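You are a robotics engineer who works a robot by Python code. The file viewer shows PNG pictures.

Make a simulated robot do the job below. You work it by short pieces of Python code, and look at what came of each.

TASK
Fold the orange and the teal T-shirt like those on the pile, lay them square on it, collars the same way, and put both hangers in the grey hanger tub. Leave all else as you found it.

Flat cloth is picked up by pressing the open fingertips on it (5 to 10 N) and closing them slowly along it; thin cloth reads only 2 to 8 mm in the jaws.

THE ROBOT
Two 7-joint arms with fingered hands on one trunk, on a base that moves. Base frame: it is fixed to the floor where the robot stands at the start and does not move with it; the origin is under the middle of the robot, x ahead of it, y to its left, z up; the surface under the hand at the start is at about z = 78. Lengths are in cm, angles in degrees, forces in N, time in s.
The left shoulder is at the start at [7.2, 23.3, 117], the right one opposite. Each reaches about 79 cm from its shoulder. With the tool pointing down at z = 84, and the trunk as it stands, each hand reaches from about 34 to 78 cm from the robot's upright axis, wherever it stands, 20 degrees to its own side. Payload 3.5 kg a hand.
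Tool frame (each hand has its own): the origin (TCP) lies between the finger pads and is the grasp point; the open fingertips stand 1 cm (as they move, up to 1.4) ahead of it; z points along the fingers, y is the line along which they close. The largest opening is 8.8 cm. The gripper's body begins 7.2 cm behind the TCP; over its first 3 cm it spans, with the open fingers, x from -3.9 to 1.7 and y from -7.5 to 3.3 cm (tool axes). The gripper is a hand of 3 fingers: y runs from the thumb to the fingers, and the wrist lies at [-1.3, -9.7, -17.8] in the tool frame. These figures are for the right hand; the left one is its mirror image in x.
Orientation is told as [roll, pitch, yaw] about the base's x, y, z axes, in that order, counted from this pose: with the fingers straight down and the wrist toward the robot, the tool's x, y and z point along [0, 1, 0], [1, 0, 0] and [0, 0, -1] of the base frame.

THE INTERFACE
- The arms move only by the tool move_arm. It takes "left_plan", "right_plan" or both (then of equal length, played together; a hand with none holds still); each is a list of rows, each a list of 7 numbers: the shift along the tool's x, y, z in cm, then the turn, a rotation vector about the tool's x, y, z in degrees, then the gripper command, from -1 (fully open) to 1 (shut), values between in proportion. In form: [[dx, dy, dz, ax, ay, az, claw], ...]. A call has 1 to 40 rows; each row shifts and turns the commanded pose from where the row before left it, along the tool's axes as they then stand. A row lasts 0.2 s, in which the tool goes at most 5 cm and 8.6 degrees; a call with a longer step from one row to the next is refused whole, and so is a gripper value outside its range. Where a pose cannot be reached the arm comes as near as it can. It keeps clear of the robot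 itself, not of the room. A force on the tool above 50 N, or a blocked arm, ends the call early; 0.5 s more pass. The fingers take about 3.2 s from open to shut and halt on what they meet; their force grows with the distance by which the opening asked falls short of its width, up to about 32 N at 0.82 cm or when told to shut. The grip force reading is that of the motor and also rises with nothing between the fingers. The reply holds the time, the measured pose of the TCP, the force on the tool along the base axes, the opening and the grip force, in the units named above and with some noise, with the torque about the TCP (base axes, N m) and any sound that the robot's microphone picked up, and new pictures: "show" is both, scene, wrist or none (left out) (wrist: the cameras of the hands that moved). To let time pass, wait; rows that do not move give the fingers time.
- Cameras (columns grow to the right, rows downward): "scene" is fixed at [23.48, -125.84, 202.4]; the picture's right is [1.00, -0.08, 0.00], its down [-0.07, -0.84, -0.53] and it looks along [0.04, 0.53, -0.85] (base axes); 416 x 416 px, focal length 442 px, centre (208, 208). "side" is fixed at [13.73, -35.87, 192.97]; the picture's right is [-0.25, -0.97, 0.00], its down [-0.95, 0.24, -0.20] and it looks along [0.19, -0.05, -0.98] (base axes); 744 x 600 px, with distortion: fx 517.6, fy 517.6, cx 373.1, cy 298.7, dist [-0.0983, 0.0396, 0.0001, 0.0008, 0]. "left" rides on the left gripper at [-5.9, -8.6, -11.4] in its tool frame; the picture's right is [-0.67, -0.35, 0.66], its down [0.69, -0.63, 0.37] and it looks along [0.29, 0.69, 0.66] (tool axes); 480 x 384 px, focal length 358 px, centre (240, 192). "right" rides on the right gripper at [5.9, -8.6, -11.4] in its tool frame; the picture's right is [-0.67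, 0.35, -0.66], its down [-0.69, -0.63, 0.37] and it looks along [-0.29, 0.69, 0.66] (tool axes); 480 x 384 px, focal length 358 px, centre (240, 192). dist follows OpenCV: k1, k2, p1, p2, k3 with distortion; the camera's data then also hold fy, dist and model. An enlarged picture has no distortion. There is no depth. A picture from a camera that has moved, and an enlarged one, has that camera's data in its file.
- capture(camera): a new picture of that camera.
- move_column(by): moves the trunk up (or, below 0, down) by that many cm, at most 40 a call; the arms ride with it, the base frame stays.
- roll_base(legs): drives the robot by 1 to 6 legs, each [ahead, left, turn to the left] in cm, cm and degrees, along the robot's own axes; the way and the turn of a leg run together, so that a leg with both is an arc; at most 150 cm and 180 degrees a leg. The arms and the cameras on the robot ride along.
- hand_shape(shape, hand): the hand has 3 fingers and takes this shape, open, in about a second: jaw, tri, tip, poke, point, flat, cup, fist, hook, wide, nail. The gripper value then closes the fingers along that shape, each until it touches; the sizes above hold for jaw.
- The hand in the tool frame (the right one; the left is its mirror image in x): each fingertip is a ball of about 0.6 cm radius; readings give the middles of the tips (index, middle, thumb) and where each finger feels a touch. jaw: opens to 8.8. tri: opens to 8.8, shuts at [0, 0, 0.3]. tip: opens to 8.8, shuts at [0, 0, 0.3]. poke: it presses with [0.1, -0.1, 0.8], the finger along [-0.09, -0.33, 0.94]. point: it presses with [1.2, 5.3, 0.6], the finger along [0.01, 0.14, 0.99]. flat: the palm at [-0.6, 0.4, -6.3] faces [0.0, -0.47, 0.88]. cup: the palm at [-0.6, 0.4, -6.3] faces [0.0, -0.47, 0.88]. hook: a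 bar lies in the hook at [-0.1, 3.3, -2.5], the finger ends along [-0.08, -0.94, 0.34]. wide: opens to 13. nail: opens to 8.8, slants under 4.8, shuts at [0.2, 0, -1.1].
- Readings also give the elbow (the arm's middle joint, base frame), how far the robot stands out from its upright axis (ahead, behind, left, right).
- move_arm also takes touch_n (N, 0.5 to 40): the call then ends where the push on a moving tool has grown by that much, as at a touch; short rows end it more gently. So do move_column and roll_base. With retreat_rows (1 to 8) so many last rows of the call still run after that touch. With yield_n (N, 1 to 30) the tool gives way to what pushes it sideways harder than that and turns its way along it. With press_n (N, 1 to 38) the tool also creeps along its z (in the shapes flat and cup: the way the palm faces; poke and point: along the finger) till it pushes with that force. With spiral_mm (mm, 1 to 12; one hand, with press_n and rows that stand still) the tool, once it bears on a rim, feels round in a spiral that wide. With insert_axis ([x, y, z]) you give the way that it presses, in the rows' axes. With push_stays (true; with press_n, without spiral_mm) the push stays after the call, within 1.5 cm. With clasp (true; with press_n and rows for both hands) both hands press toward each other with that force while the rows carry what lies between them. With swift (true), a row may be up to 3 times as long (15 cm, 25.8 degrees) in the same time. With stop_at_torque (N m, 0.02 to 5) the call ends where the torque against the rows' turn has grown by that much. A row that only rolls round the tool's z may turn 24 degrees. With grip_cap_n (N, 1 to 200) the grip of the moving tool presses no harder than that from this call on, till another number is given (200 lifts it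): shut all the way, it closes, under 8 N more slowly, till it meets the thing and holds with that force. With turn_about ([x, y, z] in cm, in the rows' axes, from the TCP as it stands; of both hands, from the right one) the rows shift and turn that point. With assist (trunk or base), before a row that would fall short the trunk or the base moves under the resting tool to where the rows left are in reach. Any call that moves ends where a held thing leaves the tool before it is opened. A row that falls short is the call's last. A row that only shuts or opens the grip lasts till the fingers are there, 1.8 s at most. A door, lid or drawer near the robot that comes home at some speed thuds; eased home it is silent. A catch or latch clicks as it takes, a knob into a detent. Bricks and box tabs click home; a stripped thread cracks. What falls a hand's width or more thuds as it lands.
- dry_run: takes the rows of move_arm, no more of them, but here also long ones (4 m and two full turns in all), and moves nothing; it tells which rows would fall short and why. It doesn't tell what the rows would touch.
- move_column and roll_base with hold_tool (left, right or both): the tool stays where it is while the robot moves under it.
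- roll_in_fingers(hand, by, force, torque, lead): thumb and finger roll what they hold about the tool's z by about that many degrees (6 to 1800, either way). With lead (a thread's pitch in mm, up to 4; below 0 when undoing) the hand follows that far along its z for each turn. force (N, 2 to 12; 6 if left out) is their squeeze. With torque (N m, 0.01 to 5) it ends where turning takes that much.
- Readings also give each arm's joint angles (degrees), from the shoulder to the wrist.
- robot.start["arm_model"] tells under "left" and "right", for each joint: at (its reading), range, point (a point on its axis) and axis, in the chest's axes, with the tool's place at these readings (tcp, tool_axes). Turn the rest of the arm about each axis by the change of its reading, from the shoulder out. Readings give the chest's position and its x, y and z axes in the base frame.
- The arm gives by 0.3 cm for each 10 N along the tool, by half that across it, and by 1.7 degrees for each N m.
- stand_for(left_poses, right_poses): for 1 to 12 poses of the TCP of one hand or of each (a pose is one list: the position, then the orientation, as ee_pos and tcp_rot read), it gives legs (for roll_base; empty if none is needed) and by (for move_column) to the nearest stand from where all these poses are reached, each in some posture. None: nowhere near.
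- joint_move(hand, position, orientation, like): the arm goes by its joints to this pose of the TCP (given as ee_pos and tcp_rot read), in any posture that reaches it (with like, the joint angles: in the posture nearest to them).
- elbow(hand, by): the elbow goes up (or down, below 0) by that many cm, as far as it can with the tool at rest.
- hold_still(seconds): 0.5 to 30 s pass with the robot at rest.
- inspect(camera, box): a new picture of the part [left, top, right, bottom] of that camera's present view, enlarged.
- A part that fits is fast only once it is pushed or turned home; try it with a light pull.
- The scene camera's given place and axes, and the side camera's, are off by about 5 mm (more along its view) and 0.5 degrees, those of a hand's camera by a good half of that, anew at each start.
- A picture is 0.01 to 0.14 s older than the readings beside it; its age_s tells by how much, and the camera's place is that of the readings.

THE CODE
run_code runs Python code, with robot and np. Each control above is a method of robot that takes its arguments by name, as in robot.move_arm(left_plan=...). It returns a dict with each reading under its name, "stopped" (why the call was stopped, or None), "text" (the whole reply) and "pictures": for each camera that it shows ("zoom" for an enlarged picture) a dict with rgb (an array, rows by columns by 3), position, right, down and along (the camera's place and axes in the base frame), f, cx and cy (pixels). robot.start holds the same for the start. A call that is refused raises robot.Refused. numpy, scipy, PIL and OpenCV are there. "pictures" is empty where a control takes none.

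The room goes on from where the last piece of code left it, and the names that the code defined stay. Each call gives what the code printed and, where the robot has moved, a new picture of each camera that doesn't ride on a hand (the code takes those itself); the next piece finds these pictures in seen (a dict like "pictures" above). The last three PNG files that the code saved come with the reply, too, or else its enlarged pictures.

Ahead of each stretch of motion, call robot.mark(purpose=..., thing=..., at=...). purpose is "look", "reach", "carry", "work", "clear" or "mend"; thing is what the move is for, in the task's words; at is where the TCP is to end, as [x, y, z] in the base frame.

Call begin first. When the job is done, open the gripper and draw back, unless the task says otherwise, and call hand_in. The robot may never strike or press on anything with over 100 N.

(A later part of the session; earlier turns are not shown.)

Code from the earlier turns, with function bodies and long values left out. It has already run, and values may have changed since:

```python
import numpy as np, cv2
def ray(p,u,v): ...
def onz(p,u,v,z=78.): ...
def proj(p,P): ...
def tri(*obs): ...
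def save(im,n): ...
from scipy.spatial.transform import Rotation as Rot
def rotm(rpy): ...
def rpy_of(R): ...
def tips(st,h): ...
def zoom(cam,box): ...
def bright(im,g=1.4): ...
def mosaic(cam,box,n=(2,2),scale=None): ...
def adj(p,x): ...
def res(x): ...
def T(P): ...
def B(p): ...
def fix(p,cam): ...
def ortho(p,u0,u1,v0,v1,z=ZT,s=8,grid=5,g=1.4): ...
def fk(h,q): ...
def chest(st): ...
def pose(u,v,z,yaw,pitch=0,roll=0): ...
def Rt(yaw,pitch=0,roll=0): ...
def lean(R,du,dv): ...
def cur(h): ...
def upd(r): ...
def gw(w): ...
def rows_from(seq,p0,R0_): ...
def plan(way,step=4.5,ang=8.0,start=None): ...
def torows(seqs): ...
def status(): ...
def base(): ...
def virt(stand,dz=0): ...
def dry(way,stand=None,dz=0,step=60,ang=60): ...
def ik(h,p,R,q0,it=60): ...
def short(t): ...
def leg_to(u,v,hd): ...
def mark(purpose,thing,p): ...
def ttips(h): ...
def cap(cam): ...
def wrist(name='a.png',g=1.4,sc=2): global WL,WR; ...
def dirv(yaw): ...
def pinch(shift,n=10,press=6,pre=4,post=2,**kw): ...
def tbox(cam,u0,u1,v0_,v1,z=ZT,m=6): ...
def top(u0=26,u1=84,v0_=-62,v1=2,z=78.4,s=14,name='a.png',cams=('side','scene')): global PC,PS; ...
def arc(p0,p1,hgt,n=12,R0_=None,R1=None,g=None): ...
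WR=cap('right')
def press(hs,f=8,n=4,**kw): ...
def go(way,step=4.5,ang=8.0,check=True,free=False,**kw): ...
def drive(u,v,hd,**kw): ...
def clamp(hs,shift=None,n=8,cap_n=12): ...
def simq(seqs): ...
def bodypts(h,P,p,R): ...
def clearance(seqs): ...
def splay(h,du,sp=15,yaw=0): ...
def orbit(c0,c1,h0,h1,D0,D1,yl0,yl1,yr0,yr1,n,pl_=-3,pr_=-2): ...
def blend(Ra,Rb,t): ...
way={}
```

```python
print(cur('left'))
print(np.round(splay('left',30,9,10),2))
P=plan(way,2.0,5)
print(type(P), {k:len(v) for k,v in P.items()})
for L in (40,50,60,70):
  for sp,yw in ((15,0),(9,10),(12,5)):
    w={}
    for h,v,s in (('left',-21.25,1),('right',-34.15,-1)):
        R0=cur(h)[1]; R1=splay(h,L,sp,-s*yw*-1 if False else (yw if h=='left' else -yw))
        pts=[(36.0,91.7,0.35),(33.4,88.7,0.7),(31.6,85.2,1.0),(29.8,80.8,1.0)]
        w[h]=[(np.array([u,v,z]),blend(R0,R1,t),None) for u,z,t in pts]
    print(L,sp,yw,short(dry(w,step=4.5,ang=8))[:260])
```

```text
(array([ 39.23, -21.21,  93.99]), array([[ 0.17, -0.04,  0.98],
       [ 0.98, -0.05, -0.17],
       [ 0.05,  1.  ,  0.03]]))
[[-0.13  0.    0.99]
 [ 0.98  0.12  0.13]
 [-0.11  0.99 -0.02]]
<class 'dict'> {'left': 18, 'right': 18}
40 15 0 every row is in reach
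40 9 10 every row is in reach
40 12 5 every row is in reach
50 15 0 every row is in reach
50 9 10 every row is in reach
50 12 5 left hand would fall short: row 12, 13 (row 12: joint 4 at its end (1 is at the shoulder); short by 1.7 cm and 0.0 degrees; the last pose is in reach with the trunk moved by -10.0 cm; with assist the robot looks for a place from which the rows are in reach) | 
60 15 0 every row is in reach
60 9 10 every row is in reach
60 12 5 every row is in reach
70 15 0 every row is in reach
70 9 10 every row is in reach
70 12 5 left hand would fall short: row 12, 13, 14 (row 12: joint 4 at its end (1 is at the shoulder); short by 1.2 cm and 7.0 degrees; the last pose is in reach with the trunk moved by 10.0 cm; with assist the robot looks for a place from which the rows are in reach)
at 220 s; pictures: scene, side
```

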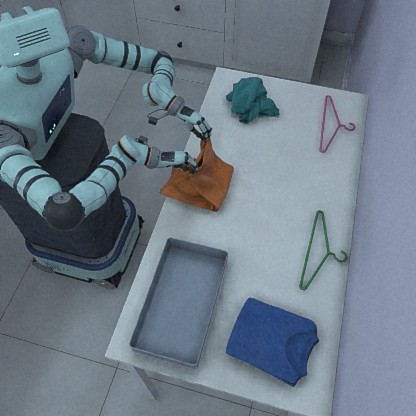

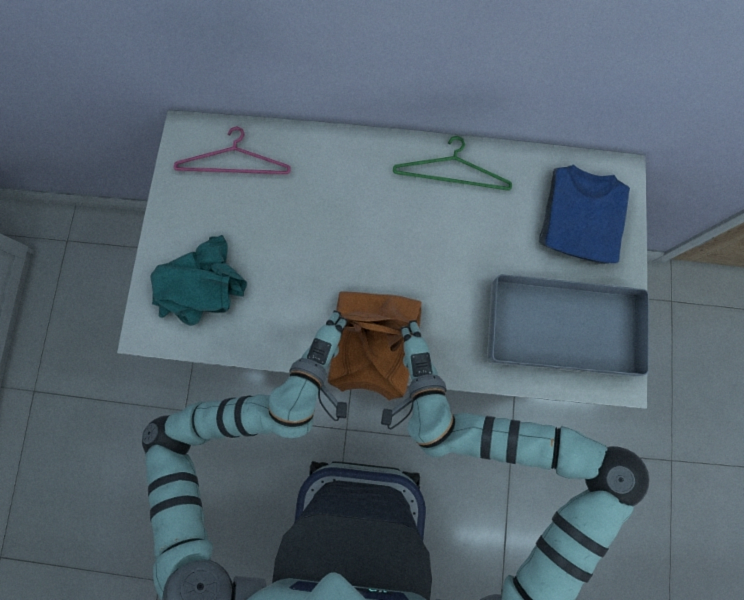

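```python
R0=np.array([[0,1,0],[1,0,0],[0,0,-1.]])
import types,dis
G=globals()
used={}
def names(co):
    s=set(i.argval for i in dis.get_instructions(co) if i.opname in('LOAD_GLOBAL','STORE_GLOBAL'))
    for c in co.co_consts:
        if isinstance(c,types.CodeType): s|=names(c)
    return s
for k,fn in list(G.items()):
    if isinstance(fn,types.FunctionType) and fn.__globals__ is G:
        for n_ in names(fn.__code__):
            if n_ in G and not isinstance(G[n_],(types.FunctionType,types.ModuleType)): used.setdefault(n_,[]).append(k)
for k,v_ in used.items(): print(k,type(G[k]).__name__,v_)
print([k for k,fn in G.items() if isinstance(fn,types.FunctionType)])
print(np.round(cur('left')[1],2)); print(np.round(splay('left',30,9,10),2));print(np.round(splay('left',30,9,-10),2)); print(np.round(splay('left',65),2))
```

```text
Rot type ['rotm', 'rpy_of', 'adj', 'pose', 'Rt', 'lean', 'rows_from', 'plan', 'virt', 'ik', 'arc', 'blend']
R0 ndarray ['rotm', 'rpy_of', 'pose', 'Rt']
TB ndarray ['T', 'B', 'pose', 'cur', 'simq']
robot Robot ['zoom', 'dry', 'mark', 'drive', 'go', 'cap', 'pinch', 'press', 'f']
known list ['res']
O dict ['res']
ck list ['res']
cams dict ['res']
CAL dict ['fix']
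AM dict ['fk', 'ik']
ST dict ['cur', 'upd', 'status', 'base', 'ttips', 'simq']
GR dict ['plan', 'go', 'pinch', 'press']
TH float64 ['base']
WL dict ['wrist']
WR dict ['wrist']
C0 dict ['tbox']
S0 dict ['tbox']
PC dict ['top']
PS dict ['top']
['ray', 'onz', 'proj', 'tri', 'ortho', 'save', 'rotm', 'rpy_of', 'tips', 'T', 'zoom', 'bright', 'mosaic', 'least_squares', 'adj', 'names', 'res', 'B', 'fix', 'fk', 'chest', 'pose', 'Rt', 'lean', 'cur', 'upd', 'gw', 'rows_from', 'plan', 'torows', 'status', 'base', 'virt', 'dry', 'ik', 'short', 'leg_to', 'mark', 'drive', 'go', 'ttips', 'cap', 'wrist', 'dirv', 'pinch', 'tbox', 'top', 'arc', 'press', 'clamp', 'simq', 'bodypts', 'clearance', 'f', 'splay', 'orbit', 'blend']
[[ 0.23  0.84  0.49]
 [ 0.97 -0.17 -0.16]
 [-0.05  0.51 -0.86]]
[[-0.07  0.87  0.49]
 [ 0.97  0.17 -0.16]
 [-0.22  0.47 -0.86]]
[[ 0.23  0.84  0.49]
 [ 0.97 -0.17 -0.16]
 [-0.05  0.52 -0.86]]
[[ 0.23  0.42  0.88]
 [ 0.97  0.   -0.26]
 [-0.11  0.91 -0.41]]
at 220 s; pictures: none, as the robot has not moved
```

```python
mark('work','orange T-shirt',np.array([29.8,-27.7,80.8]))
way={}
for h,v in (('left',-21.25),('right',-34.15)):
    Ra=cur(h)[1]; Rb=splay(h,62)
    way[h]=[(np.array([u,v,z]),blend(Ra,Rb,t),None) for u,z,t in [(36.0,91.7,0.35),(33.4,88.7,0.7),(31.6,85.2,1.0)]]
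print(clearance(plan(way)))
r=go(way,step=2.0,ang=6)
status()
top(15,65,-55,0,79,10,'a.png')
wrist('b.png')
```

```text
arm gap min 3.0 at row 6/6; lowest link z 77.6; ik err 0.00 0.00 end q [ 31.  39. -55. 123. -43. -69. 113.] [  72.   46. -100.  123.  -10. -116.  156.]
3.003149478126465
   ["left joints allow a turn about the tool's z of: [210.0, -70.0]", "right joints allow a turn about the tool's z of: [100.0, -200.0]", 'stops so far: 1, the hardest at 55 N']
  left p [ 31.62 -21.23  85.26] rpy [-15. -62.  -0.] F [ 0.  -1.3  1.5] w 0.48 gf 14.6 q [31, 39, -55, 124, -42, -69, 113] elb [ 1. 11. 83.]
  right p [ 31.54 -34.16  85.25] rpy [ 15. -62.  -0.] F [-3.9  0.1 -0.3] w 0.67 gf 14.7 q [70, 46, -97, 124, -12, -114, 153] elb [ 15. -66.  96.]
at 222 s; pictures: scene, side, a.png, b.png
```

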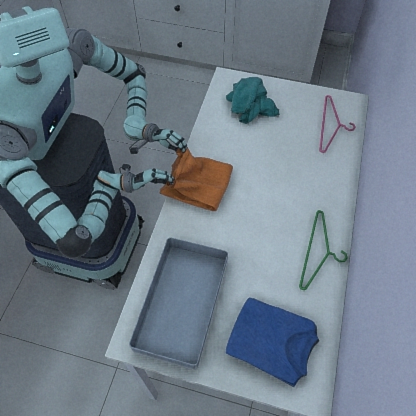

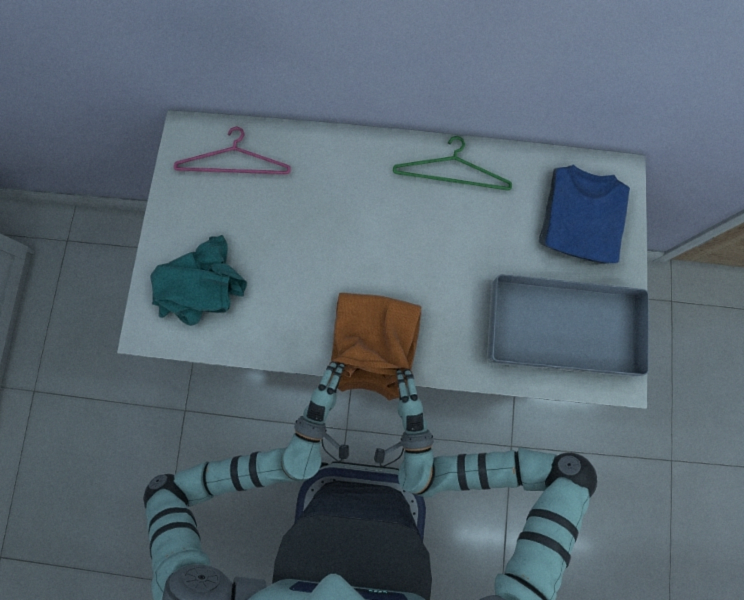

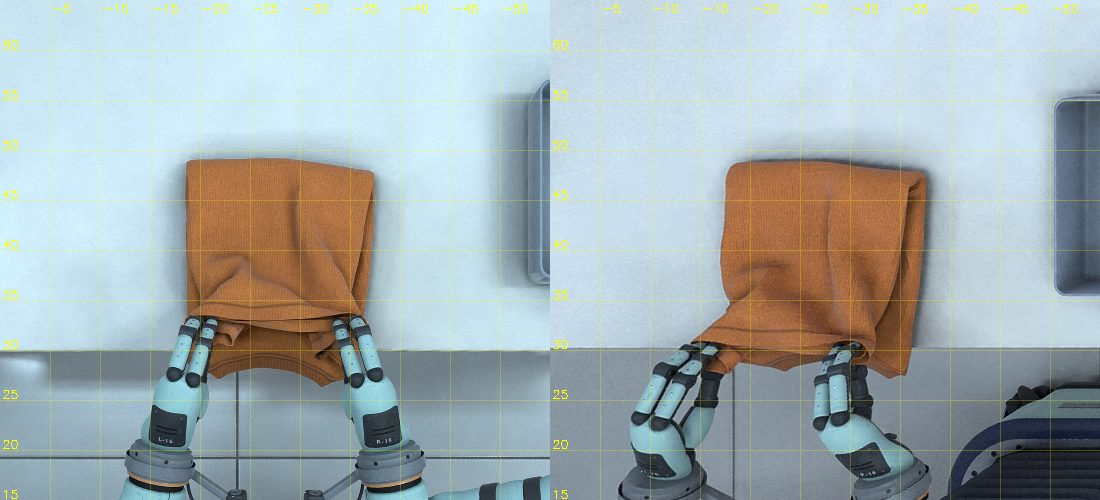

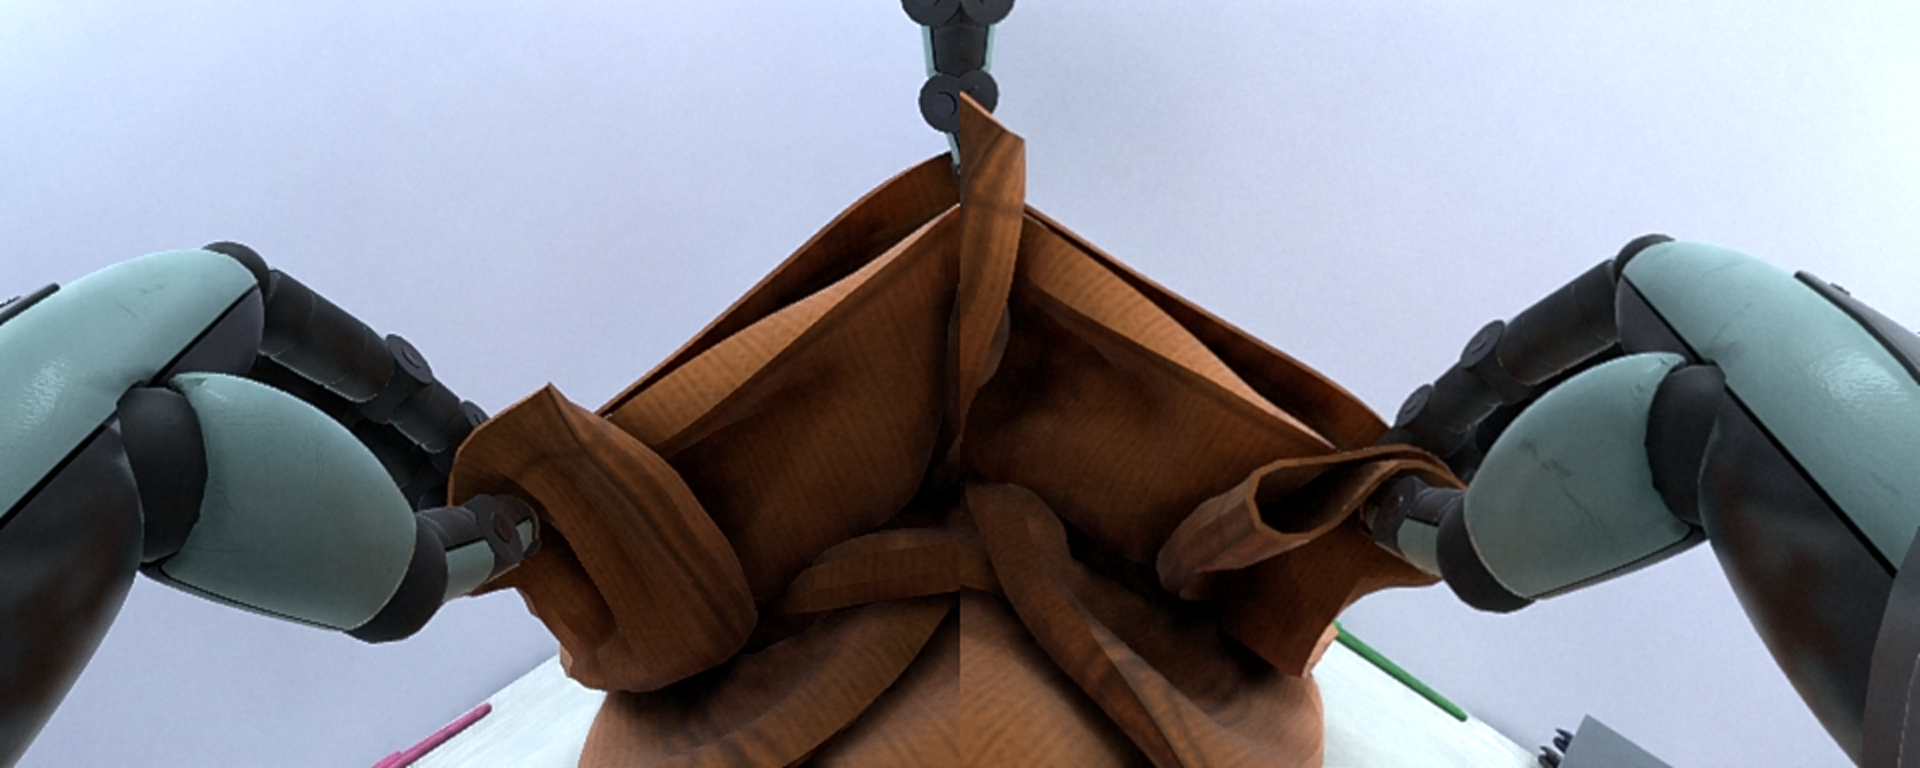

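```python
way={}
for h,sg in (('left',1),('right',-1)):
    Rb=splay(h,68)
    way[h]=[(np.array([u,-27.7+sg*d,z]),Rb,None) for u,d,z in [(30.2,6.4,82.8),(29.3,6.7,81.4),(28.7,7.0,80.7)]]
r=go(way,step=1.2,ang=4)
status()
top(15,60,-50,-5,79,12,'a.png')
wrist('b.png')
```

```text
["left joints allow a turn about the tool's z of: [190.0, -90.0]", "right joints allow a turn about the tool's z of: [100.0, -180.0]", 'stops so far: 1, the hardest at 55 N']
  left p [ 28.62 -20.71  80.75] rpy [-15. -68.   0.] F [-0.5 -1.7  1.8] w 0.48 gf 15.0 q [25, 39, -61, 117, -62, -71, 128] elb [-2. 11. 82.]
  right p [ 28.68 -34.68  80.74] rpy [ 14. -68.   1.] F [-3.7 -0.4  0. ] w 0.67 gf 15.1 q [60, 42, -99, 116, -27, -116, 155] elb [ 12. -66.  91.]
at 224 s; pictures: scene, side, a.png, b.png
```

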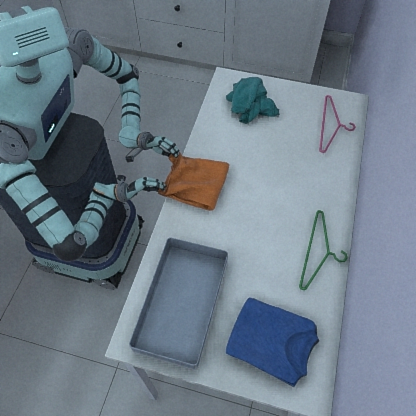

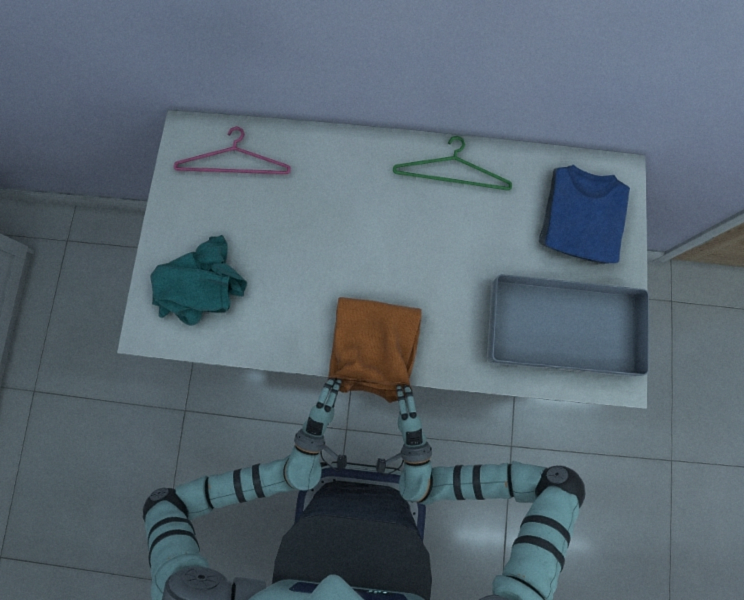

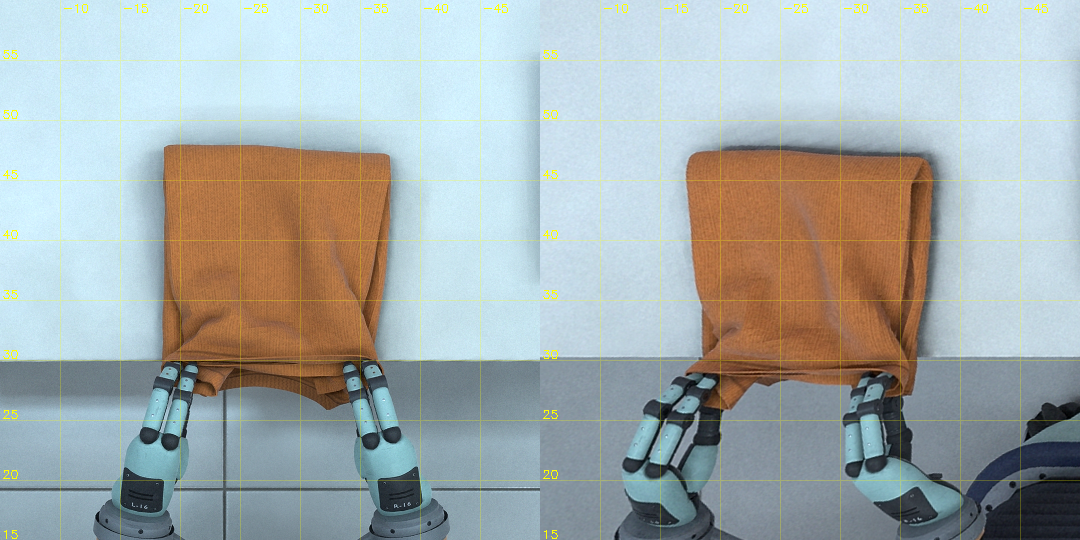

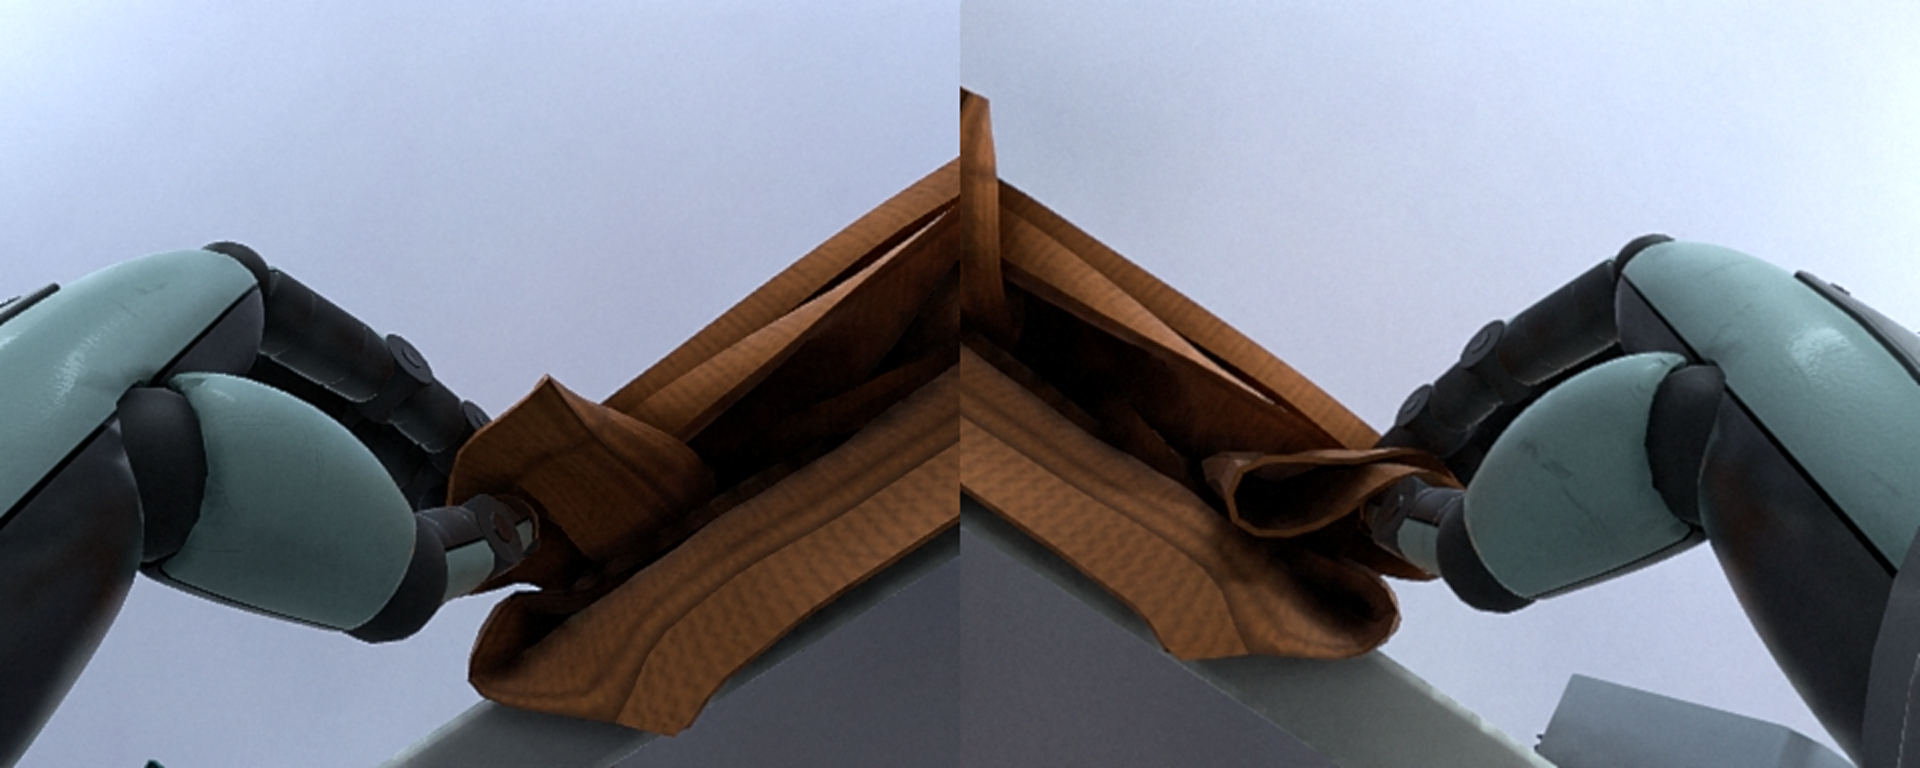

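```python
mark('clear','orange T-shirt',np.array([23.5,-27.7,81]))
way={}
for h,sg in (('left',1),('right',-1)):
    Rb=splay(h,68)
    way[h]=[(np.array([28.4,-27.7+sg*7.0,80.5]),Rb,gw(1.6),3),(np.array([26.5,-27.7+sg*7.2,80.3]),Rb,gw(2.0),3),(np.array([23.0,-27.7+sg*7.6,80.3]),Rb,gw(2.4),3)]
r=go(way,step=1.5,ang=4)
status()
top(15,60,-50,-5,79,12,'a.png')
wrist('b.png')
```

```text
["left joints allow a turn about the tool's z of: [210.0, -90.0]", "right joints allow a turn about the tool's z of: [100.0, -170.0]", 'stops so far: 1, the hardest at 55 N']
  left p [ 23.03 -20.06  80.29] rpy [-15. -68.   0.] F [ 0.4 -1.   1.4] w 2.37 gf 0.0 q [19, 41, -65, 122, -68, -75, 129] elb [-5. 13. 82.]
  right p [ 23.   -35.39  80.35] rpy [ 14. -68.   1.] F [-2.5  0.5 -0.9] w 2.41 gf 0.0 q [53, 43, -101, 122, -32, -121, 152] elb [ 10. -67.  89.]
at 227 s; pictures: scene, side, a.png, b.png
```

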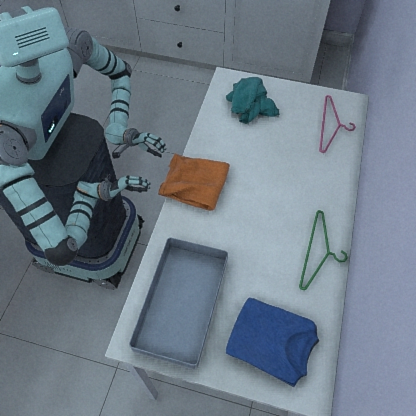

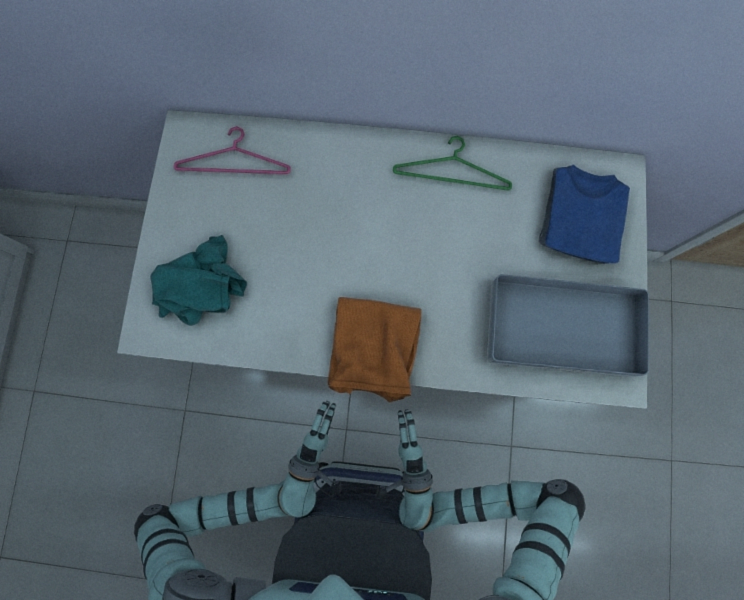

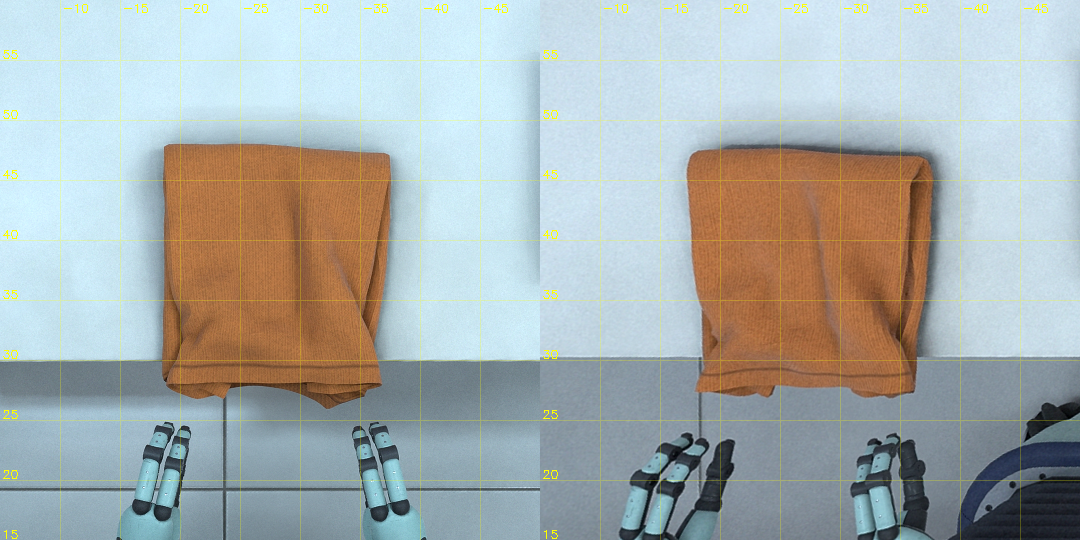

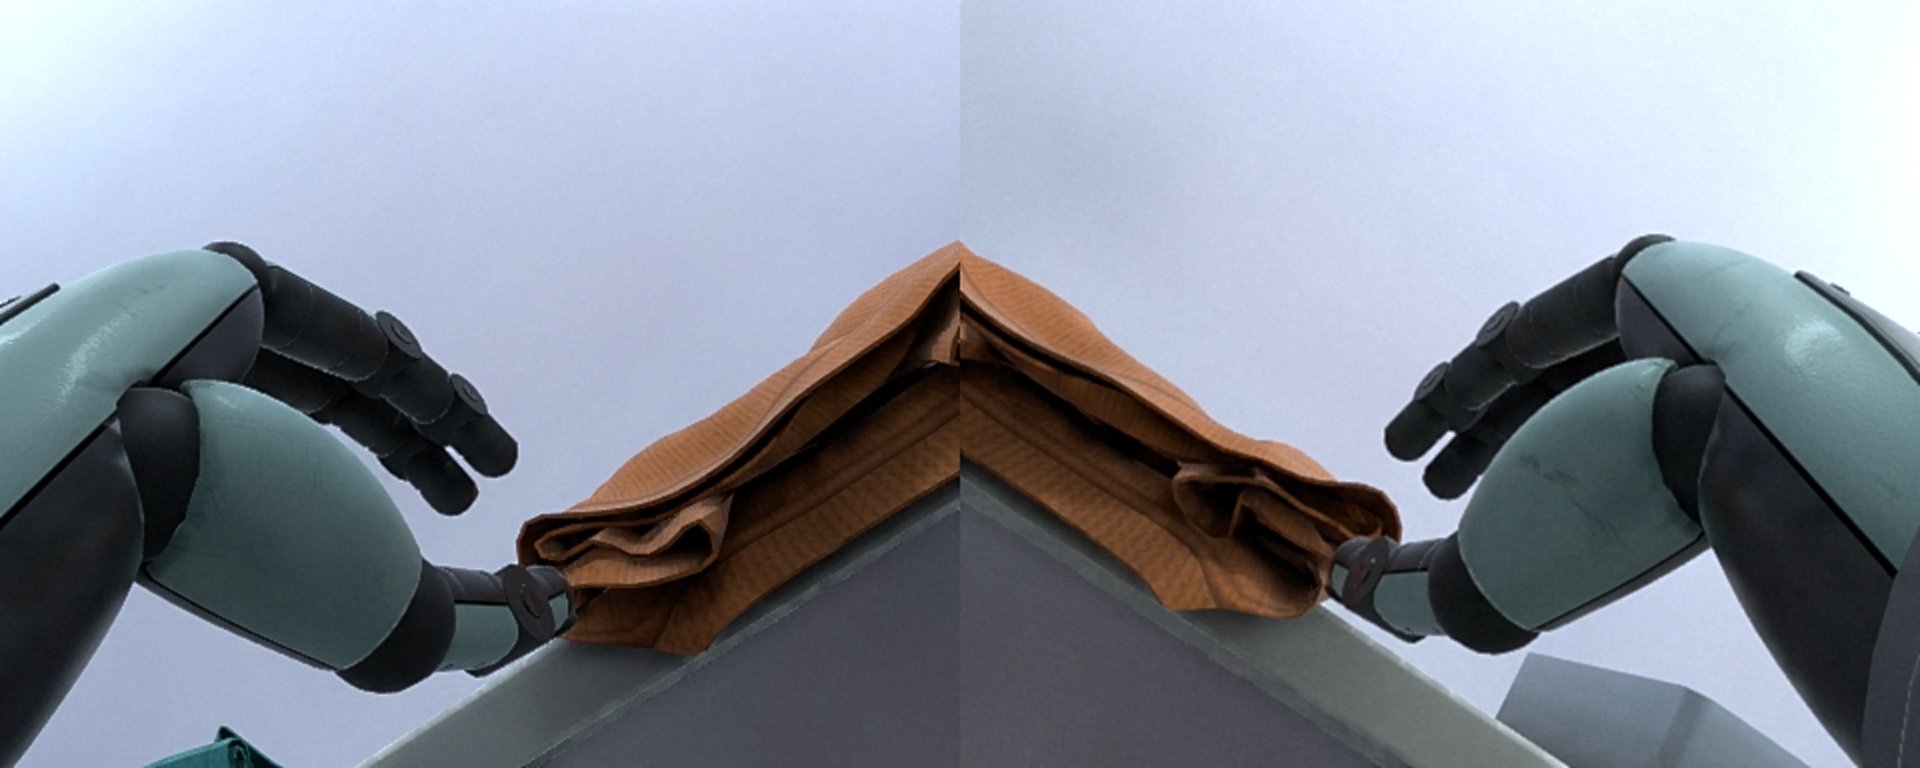

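```python
def atu(p,x,y,u):
    a=np.array(onz(p,x,y,70.)); b=np.array(onz(p,x,y,90.))
    t=(u-a[0])/(b[0]-a[0]); return a+t*(b-a)
print(onz(WL,300,300,78.))
for nm,p,x,y,u in [('Lcollar',WL,705,652,27),('Lshoulder low',WL,570,640,27.5),('Ltop',WL,530,520,28),('Ltop2',WL,640,495,28),('edge',WL,550,645,30.2),('edge low',WL,560,745,30.2),
                   ('Rcollar',WR,212,608,26.3),('Rsh low',WR,340,612,27),('Rtop',WR,420,495,28),('Rtop2',WR,300,470,28),('Redge',WR,370,605,30.2)]:
    print(nm,np.round(atu(p,x/2,y/2,u),1))
print(ttips('left'),ttips('right'))
```

```text
[ 16.98 -27.98  78.  ]
Lcollar [ 27.  -32.5  75.2]
Lshoulder low [ 27.5 -28.6  77.9]
Ltop [ 28.  -29.7  82.6]
Ltop2 [ 28.  -34.2  81.2]
edge [ 30.2 -28.2  78.2]
edge low [ 30.2 -26.6  75. ]
Rcollar [ 26.3 -43.7  75.5]
Rsh low [ 27.  -49.   78.1]
Rtop [ 28.  -49.8  84.8]
Rtop2 [ 28.  -43.9  82.2]
Redge [ 30.2 -51.8  79.3]
[[ 23.82 -20.6   81.91]
 [ 24.17 -19.19  81.73]
 [ 22.56 -20.16  78.5 ]] [[ 23.84 -34.79  81.97]
 [ 24.19 -36.18  81.81]
 [ 22.48 -35.37  78.62]]
at 227 s; pictures: none, as the robot has not moved
```

```python
def atu(p,x,y,u):
    a=T(np.array(onz(p,x,y,70.))); b=T(np.array(onz(p,x,y,90.)))
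    t=(u-a[0])/(b[0]-a[0]); return a+t*(b-a)
def onzT(p,x,y,z): return T(np.array(onz(p,x,y,z)))
for nm,p,x,y,u in [('Lcollar',WL,705,652,27.2),('Lshoulder low',WL,570,640,27.5),('Ltop',WL,530,520,28),('Ltop2',WL,640,495,28),('edge',WL,550,645,30.2),('edge low',WL,560,745,30.2),
                   ('Rcollar',WR,212,608,26.3),('Rsh low',WR,340,612,27),('Rtop',WR,420,495,28),('Rtop2',WR,300,470,28),('Redge',WR,370,605,30.2)]:
    print(nm,np.round(atu(p,x/2,y/2,u),1))
```

```text
Lcollar [ 27.2 -21.7  75.8]
Lshoulder low [ 27.5 -18.9  77.7]
Ltop [ 28.  -19.6  80.9]
Ltop2 [ 28.  -22.5  79.8]
edge [ 30.2 -17.8  77.9]
edge low [ 30.2 -16.6  75.5]
Rcollar [ 26.3 -32.3  76.2]
Rsh low [ 27.  -34.9  77.6]
Rtop [ 28.  -35.1  81.4]
Rtop2 [ 28.  -32.   80.1]
Redge [ 30.2 -35.9  78.3]
at 227 s; pictures: none, as the robot has not moved
```

```python
mark('reach','orange T-shirt',np.array([30.2,-27.6,80.3]))
way={}
for h,sg in (('left',1),('right',-1)):
    Rb=splay(h,75)
    way[h]=[(np.array([24.3,-27.6+sg*7.2,78.8]),Rb,gw(7.0),8),(np.array([29.7,-27.6+sg*6.4,78.8]),Rb,gw(7.0),4)]
print(clearance(plan(way)))
r=go(way,step=1.6,ang=4,touch_n=None) if False else go(way,step=1.6,ang=4)
status(); print(ttips('left'),ttips('right'))
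top(15,60,-50,-5,79,12,'a.png')
wrist('b.png')
```

```text
arm gap min 2.9 at row 12/12; lowest link z 68.6; ik err 0.01 0.01 end q [ 27.  35. -63. 105. -74. -74. 140.] [  57.   38.  -99.  104.  -35. -116.  160.]
2.9031494781264637
   ["left joints allow a turn about the tool's z of: [210.0, -90.0]", "right joints allow a turn about the tool's z of: [90.0, -180.0]", 'stops so far: 1, the hardest at 55 N']
  left p [ 29.7  -21.3   78.73] rpy [-15. -75.  -0.] F [-1.7 -2.4  1.9] w 7.07 gf 0.0 q [26, 35, -62, 105, -75, -74, 140] elb [-1. 10. 81.]
  right p [ 29.7  -33.94  78.72] rpy [ 16. -75.  -1.] F [-2.7  0.2  0.1] w 6.96 gf 0.1 q [55, 38, -96, 104, -38, -113, 158] elb [ 11. -65.  88.]
[[ 30.88 -21.9   82.68]
 [ 31.3  -20.46  82.48]
 [ 28.88 -21.36  74.61]] [[ 30.98 -33.41  82.64]
 [ 31.25 -34.86  82.55]
 [ 28.78 -33.87  74.66]]
at 230 s; pictures: scene, side, a.png, b.png
```

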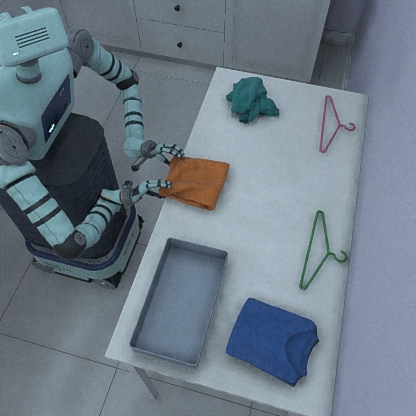

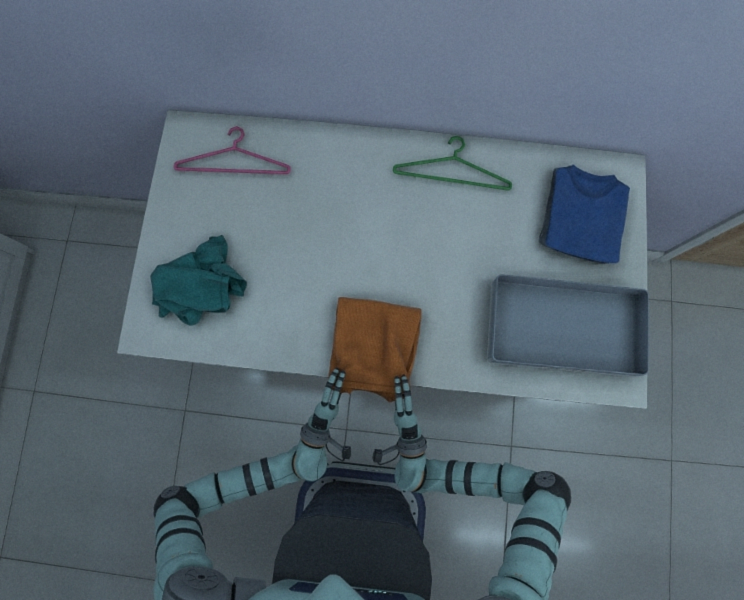

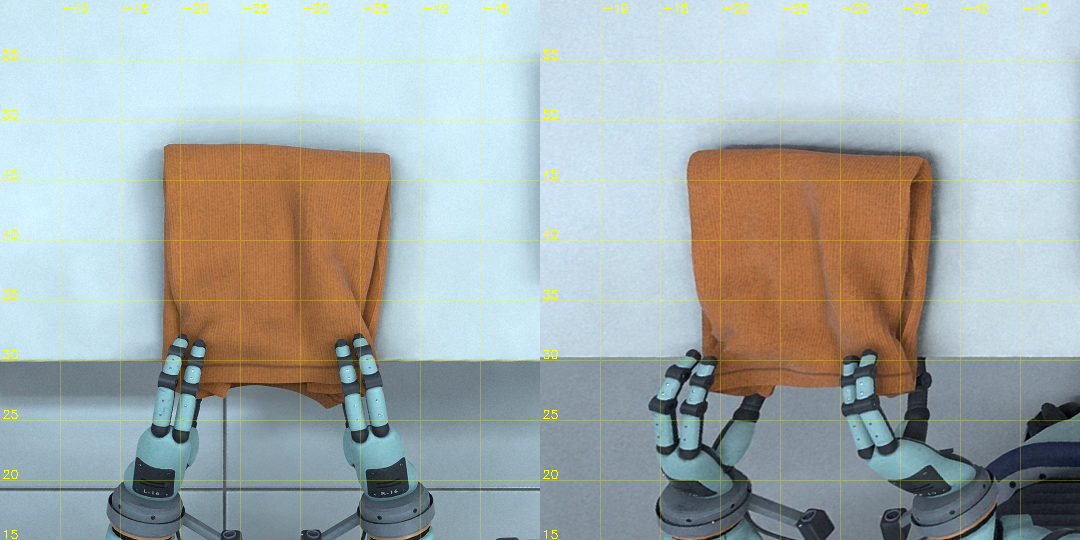

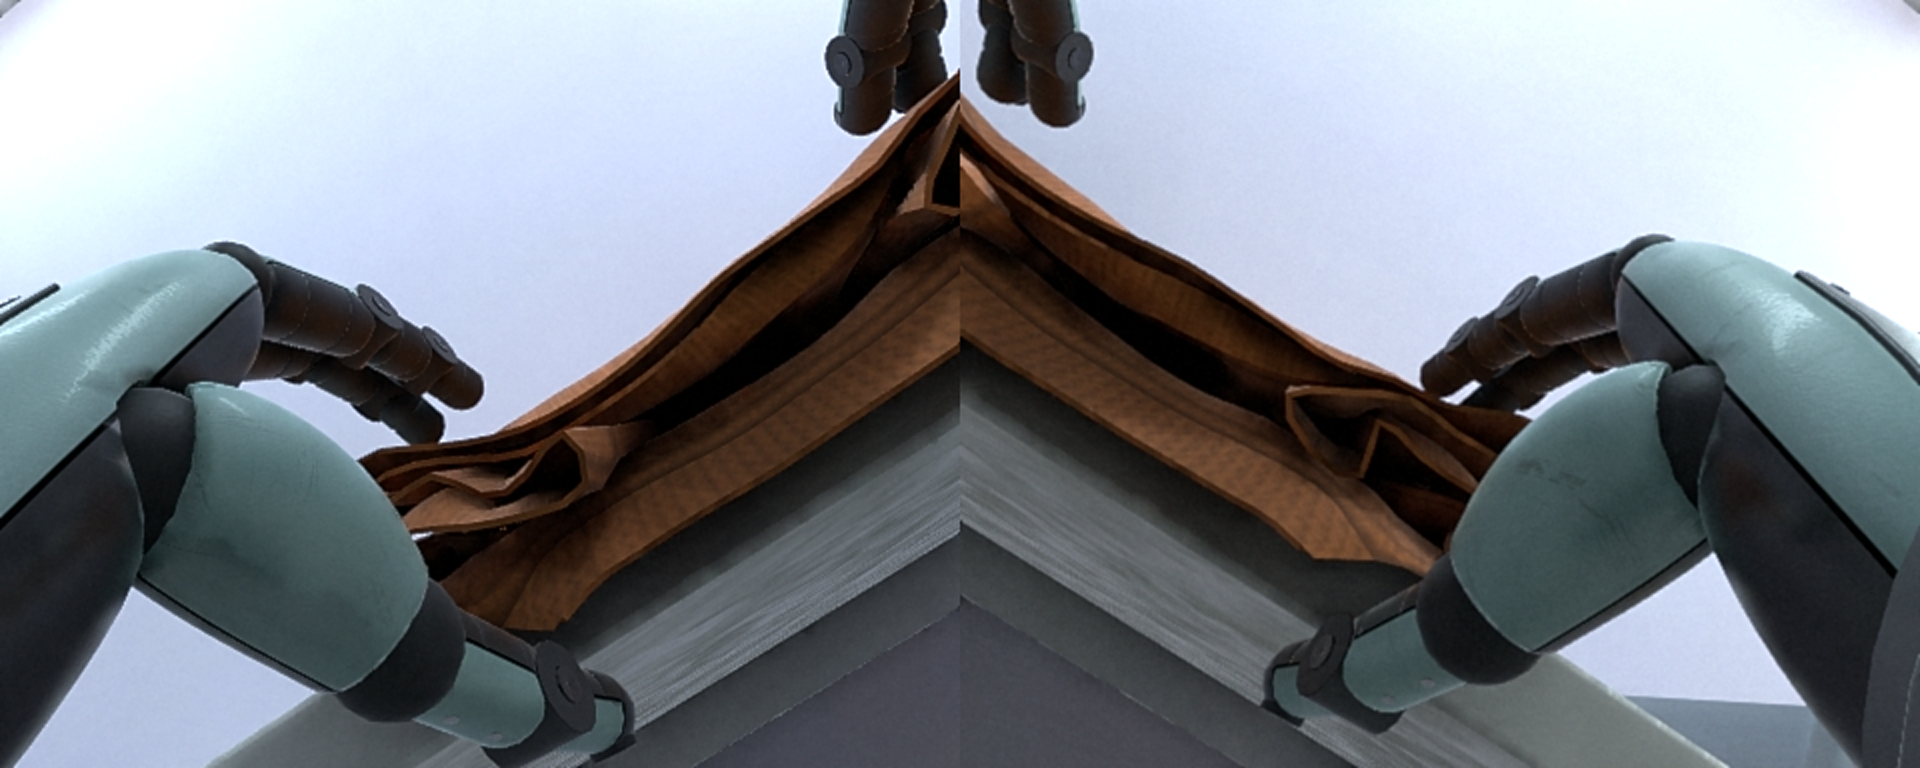

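```python
way={}
for h,sg in (('left',1),('right',-1)):
    way[h]=[(np.array([29.5,-27.6+sg*6.35,80.6]),splay(h,73),gw(3.0),8),(np.array([30.3,-27.6+sg*6.3,80.8]),splay(h,70),gw(2.3),3),(np.array([30.4,-27.6+sg*6.3,80.6]),splay(h,70),1.0,5),(None,None,1.0,3)]
r=go(way,step=1.6,ang=4,grip_cap_n=18)
status(); print(ttips('left'),ttips('right'))
top(15,60,-50,-5,79,12,'a.png')
wrist('b.png')
```

```text
["left joints allow a turn about the tool's z of: [190.0, -90.0]", "right joints allow a turn about the tool's z of: [90.0, -180.0]", 'stops so far: 1, the hardest at 55 N']
  left p [ 30.38 -21.31  80.72] rpy [-16. -70.   1.] F [-0.6 -1.4  2.3] w 0.63 gf 18.3 q [28, 37, -60, 112, -65, -70, 131] elb [-1. 10. 82.]
  right p [ 30.39 -33.91  80.67] rpy [ 15. -70.   1.] F [-3.7 -1.  -0.8] w 0.52 gf 18.1 q [58, 41, -95, 112, -31, -110, 153] elb [ 12. -66.  90.]
[[ 30.6  -22.18  81.4 ]
 [ 31.02 -20.52  81.23]
 [ 30.32 -21.53  79.93]] [[ 30.52 -32.87  81.13]
 [ 31.27 -34.69  81.1 ]
 [ 30.21 -33.64  79.78]]
at 235 s; pictures: scene, side, a.png, b.png
```

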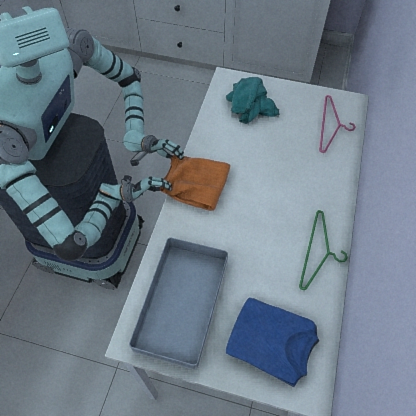

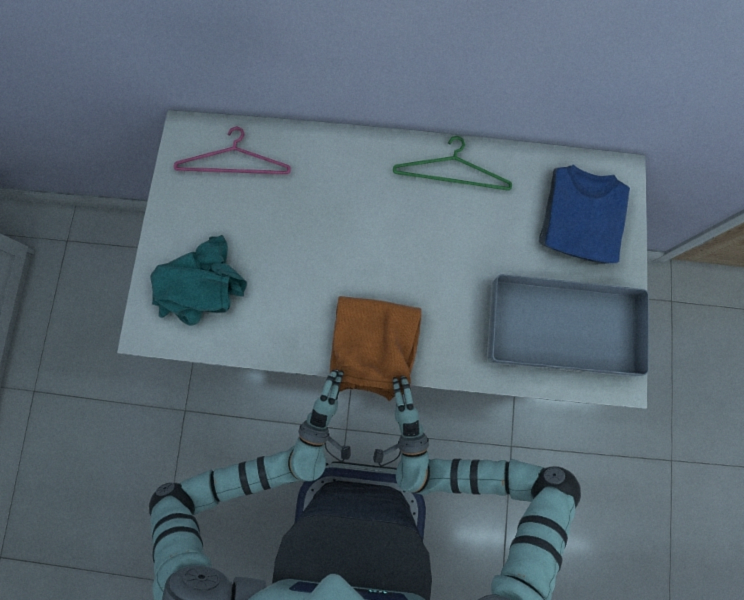

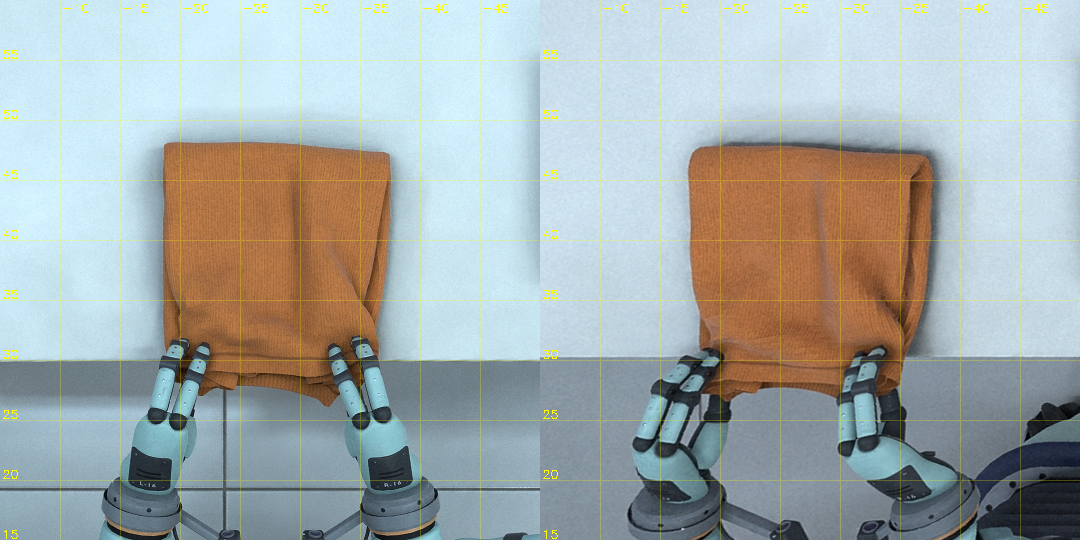

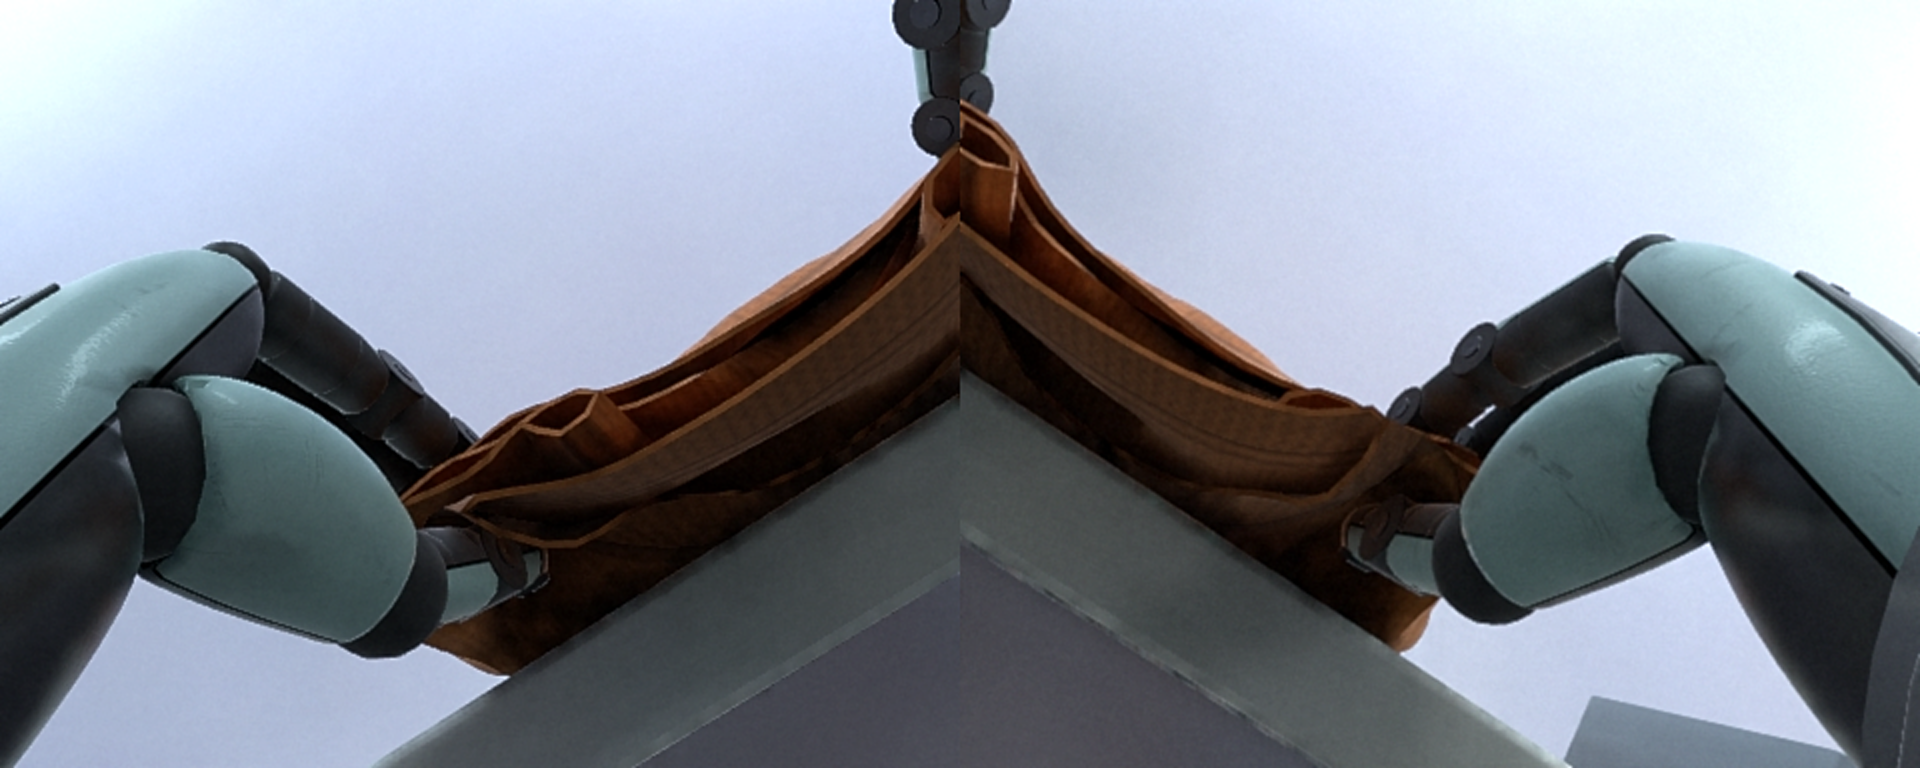

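```python
PYAW=-8.0
PA=np.array([np.cos(np.radians(PYAW)),np.sin(np.radians(PYAW)),0]); PL=np.array([-PA[1],PA[0],0])
PN=np.array([63.25,-72.55,0])
def Rz(a): return Rot.from_euler('z',a,degrees=True).as_matrix()
def ppose(h,s,z,ln,half=6.3,off=0,sp=15,yw=PYAW):
    sg=1 if h=='left' else -1
    lat=np.array([-np.sin(np.radians(yw)),np.cos(np.radians(yw)),0])
    return PN+PA*s+PL*off+lat*sg*half+np.array([0,0,z]), Rz(yw)@splay(h,ln,sp)
for stand in [(5,-64.4,-8),(6,-72,0),(3,-64,-8)]:
  for ln in (10,0,-10,-20):
    w={h:[ppose(h,-3,107,15)+(None,),ppose(h,0,99,15)+(None,),ppose(h,10,95,ln)+(None,),ppose(h,16.5,84,ln)+(None,)] for h in('left','right')}
    print(stand,ln,short(dry(w,stand=stand,step=10,ang=20))[:230])
```

```text
(5, -64.4, -8) 10 every row is in reach
(5, -64.4, -8) 0 every row is in reach
(5, -64.4, -8) -10 left hand would fall short: row 8 (row 8: the arm is stretched; short by 1.1 cm and 0.0 degrees; the last pose is in reach with the trunk moved by -10.0 cm; with assist the robot looks for a place from which the rows are in reach)
(5, -64.4, -8) -20 left hand would fall short: row 7, 8 (row 7: the arm is stretched; short by 0.8 cm and 0.0 degrees; the last pose is in reach with the trunk moved by -10.0 cm; with assist the robot looks for a place from which the rows are in rea
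(6, -72, 0) 10 every row is in reach
(6, -72, 0) 0 every row is in reach
(6, -72, 0) -10 left hand would fall short: row 8 (row 8: the arm is stretched; short by 1.9 cm and 0.0 degrees; the last pose is in reach with the trunk moved by -15.0 cm; with assist the robot looks for a place from which the rows are in reach)
(6, -72, 0) -20 left hand would fall short: row 7, 8 (row 7: the arm is stretched; short by 1.7 cm and 0.0 degrees; the last pose is in reach with the trunk moved by -10.0 cm; with assist the robot looks for a place from which the rows are in rea
(3, -64, -8) 10 every row is in reach
(3, -64, -8) 0 every row is in reach
(3, -64, -8) -10 left hand would fall short: row 8 (row 8: the arm is stretched; short by 4.8 cm and 0.0 degrees; the last pose is in reach with the trunk moved by -5.0 cm; with assist the robot looks for a place from which the rows are in reach) 
(3, -64, -8) -20 left hand would fall short: row 7, 8 (row 7: the arm is stretched; short by 5.1 cm and 0.0 degrees; the last pose is in reach with the trunk moved by -15.0 cm; with assist the robot looks for a place from which the rows are in rea
at 235 s; pictures: scene, side
```

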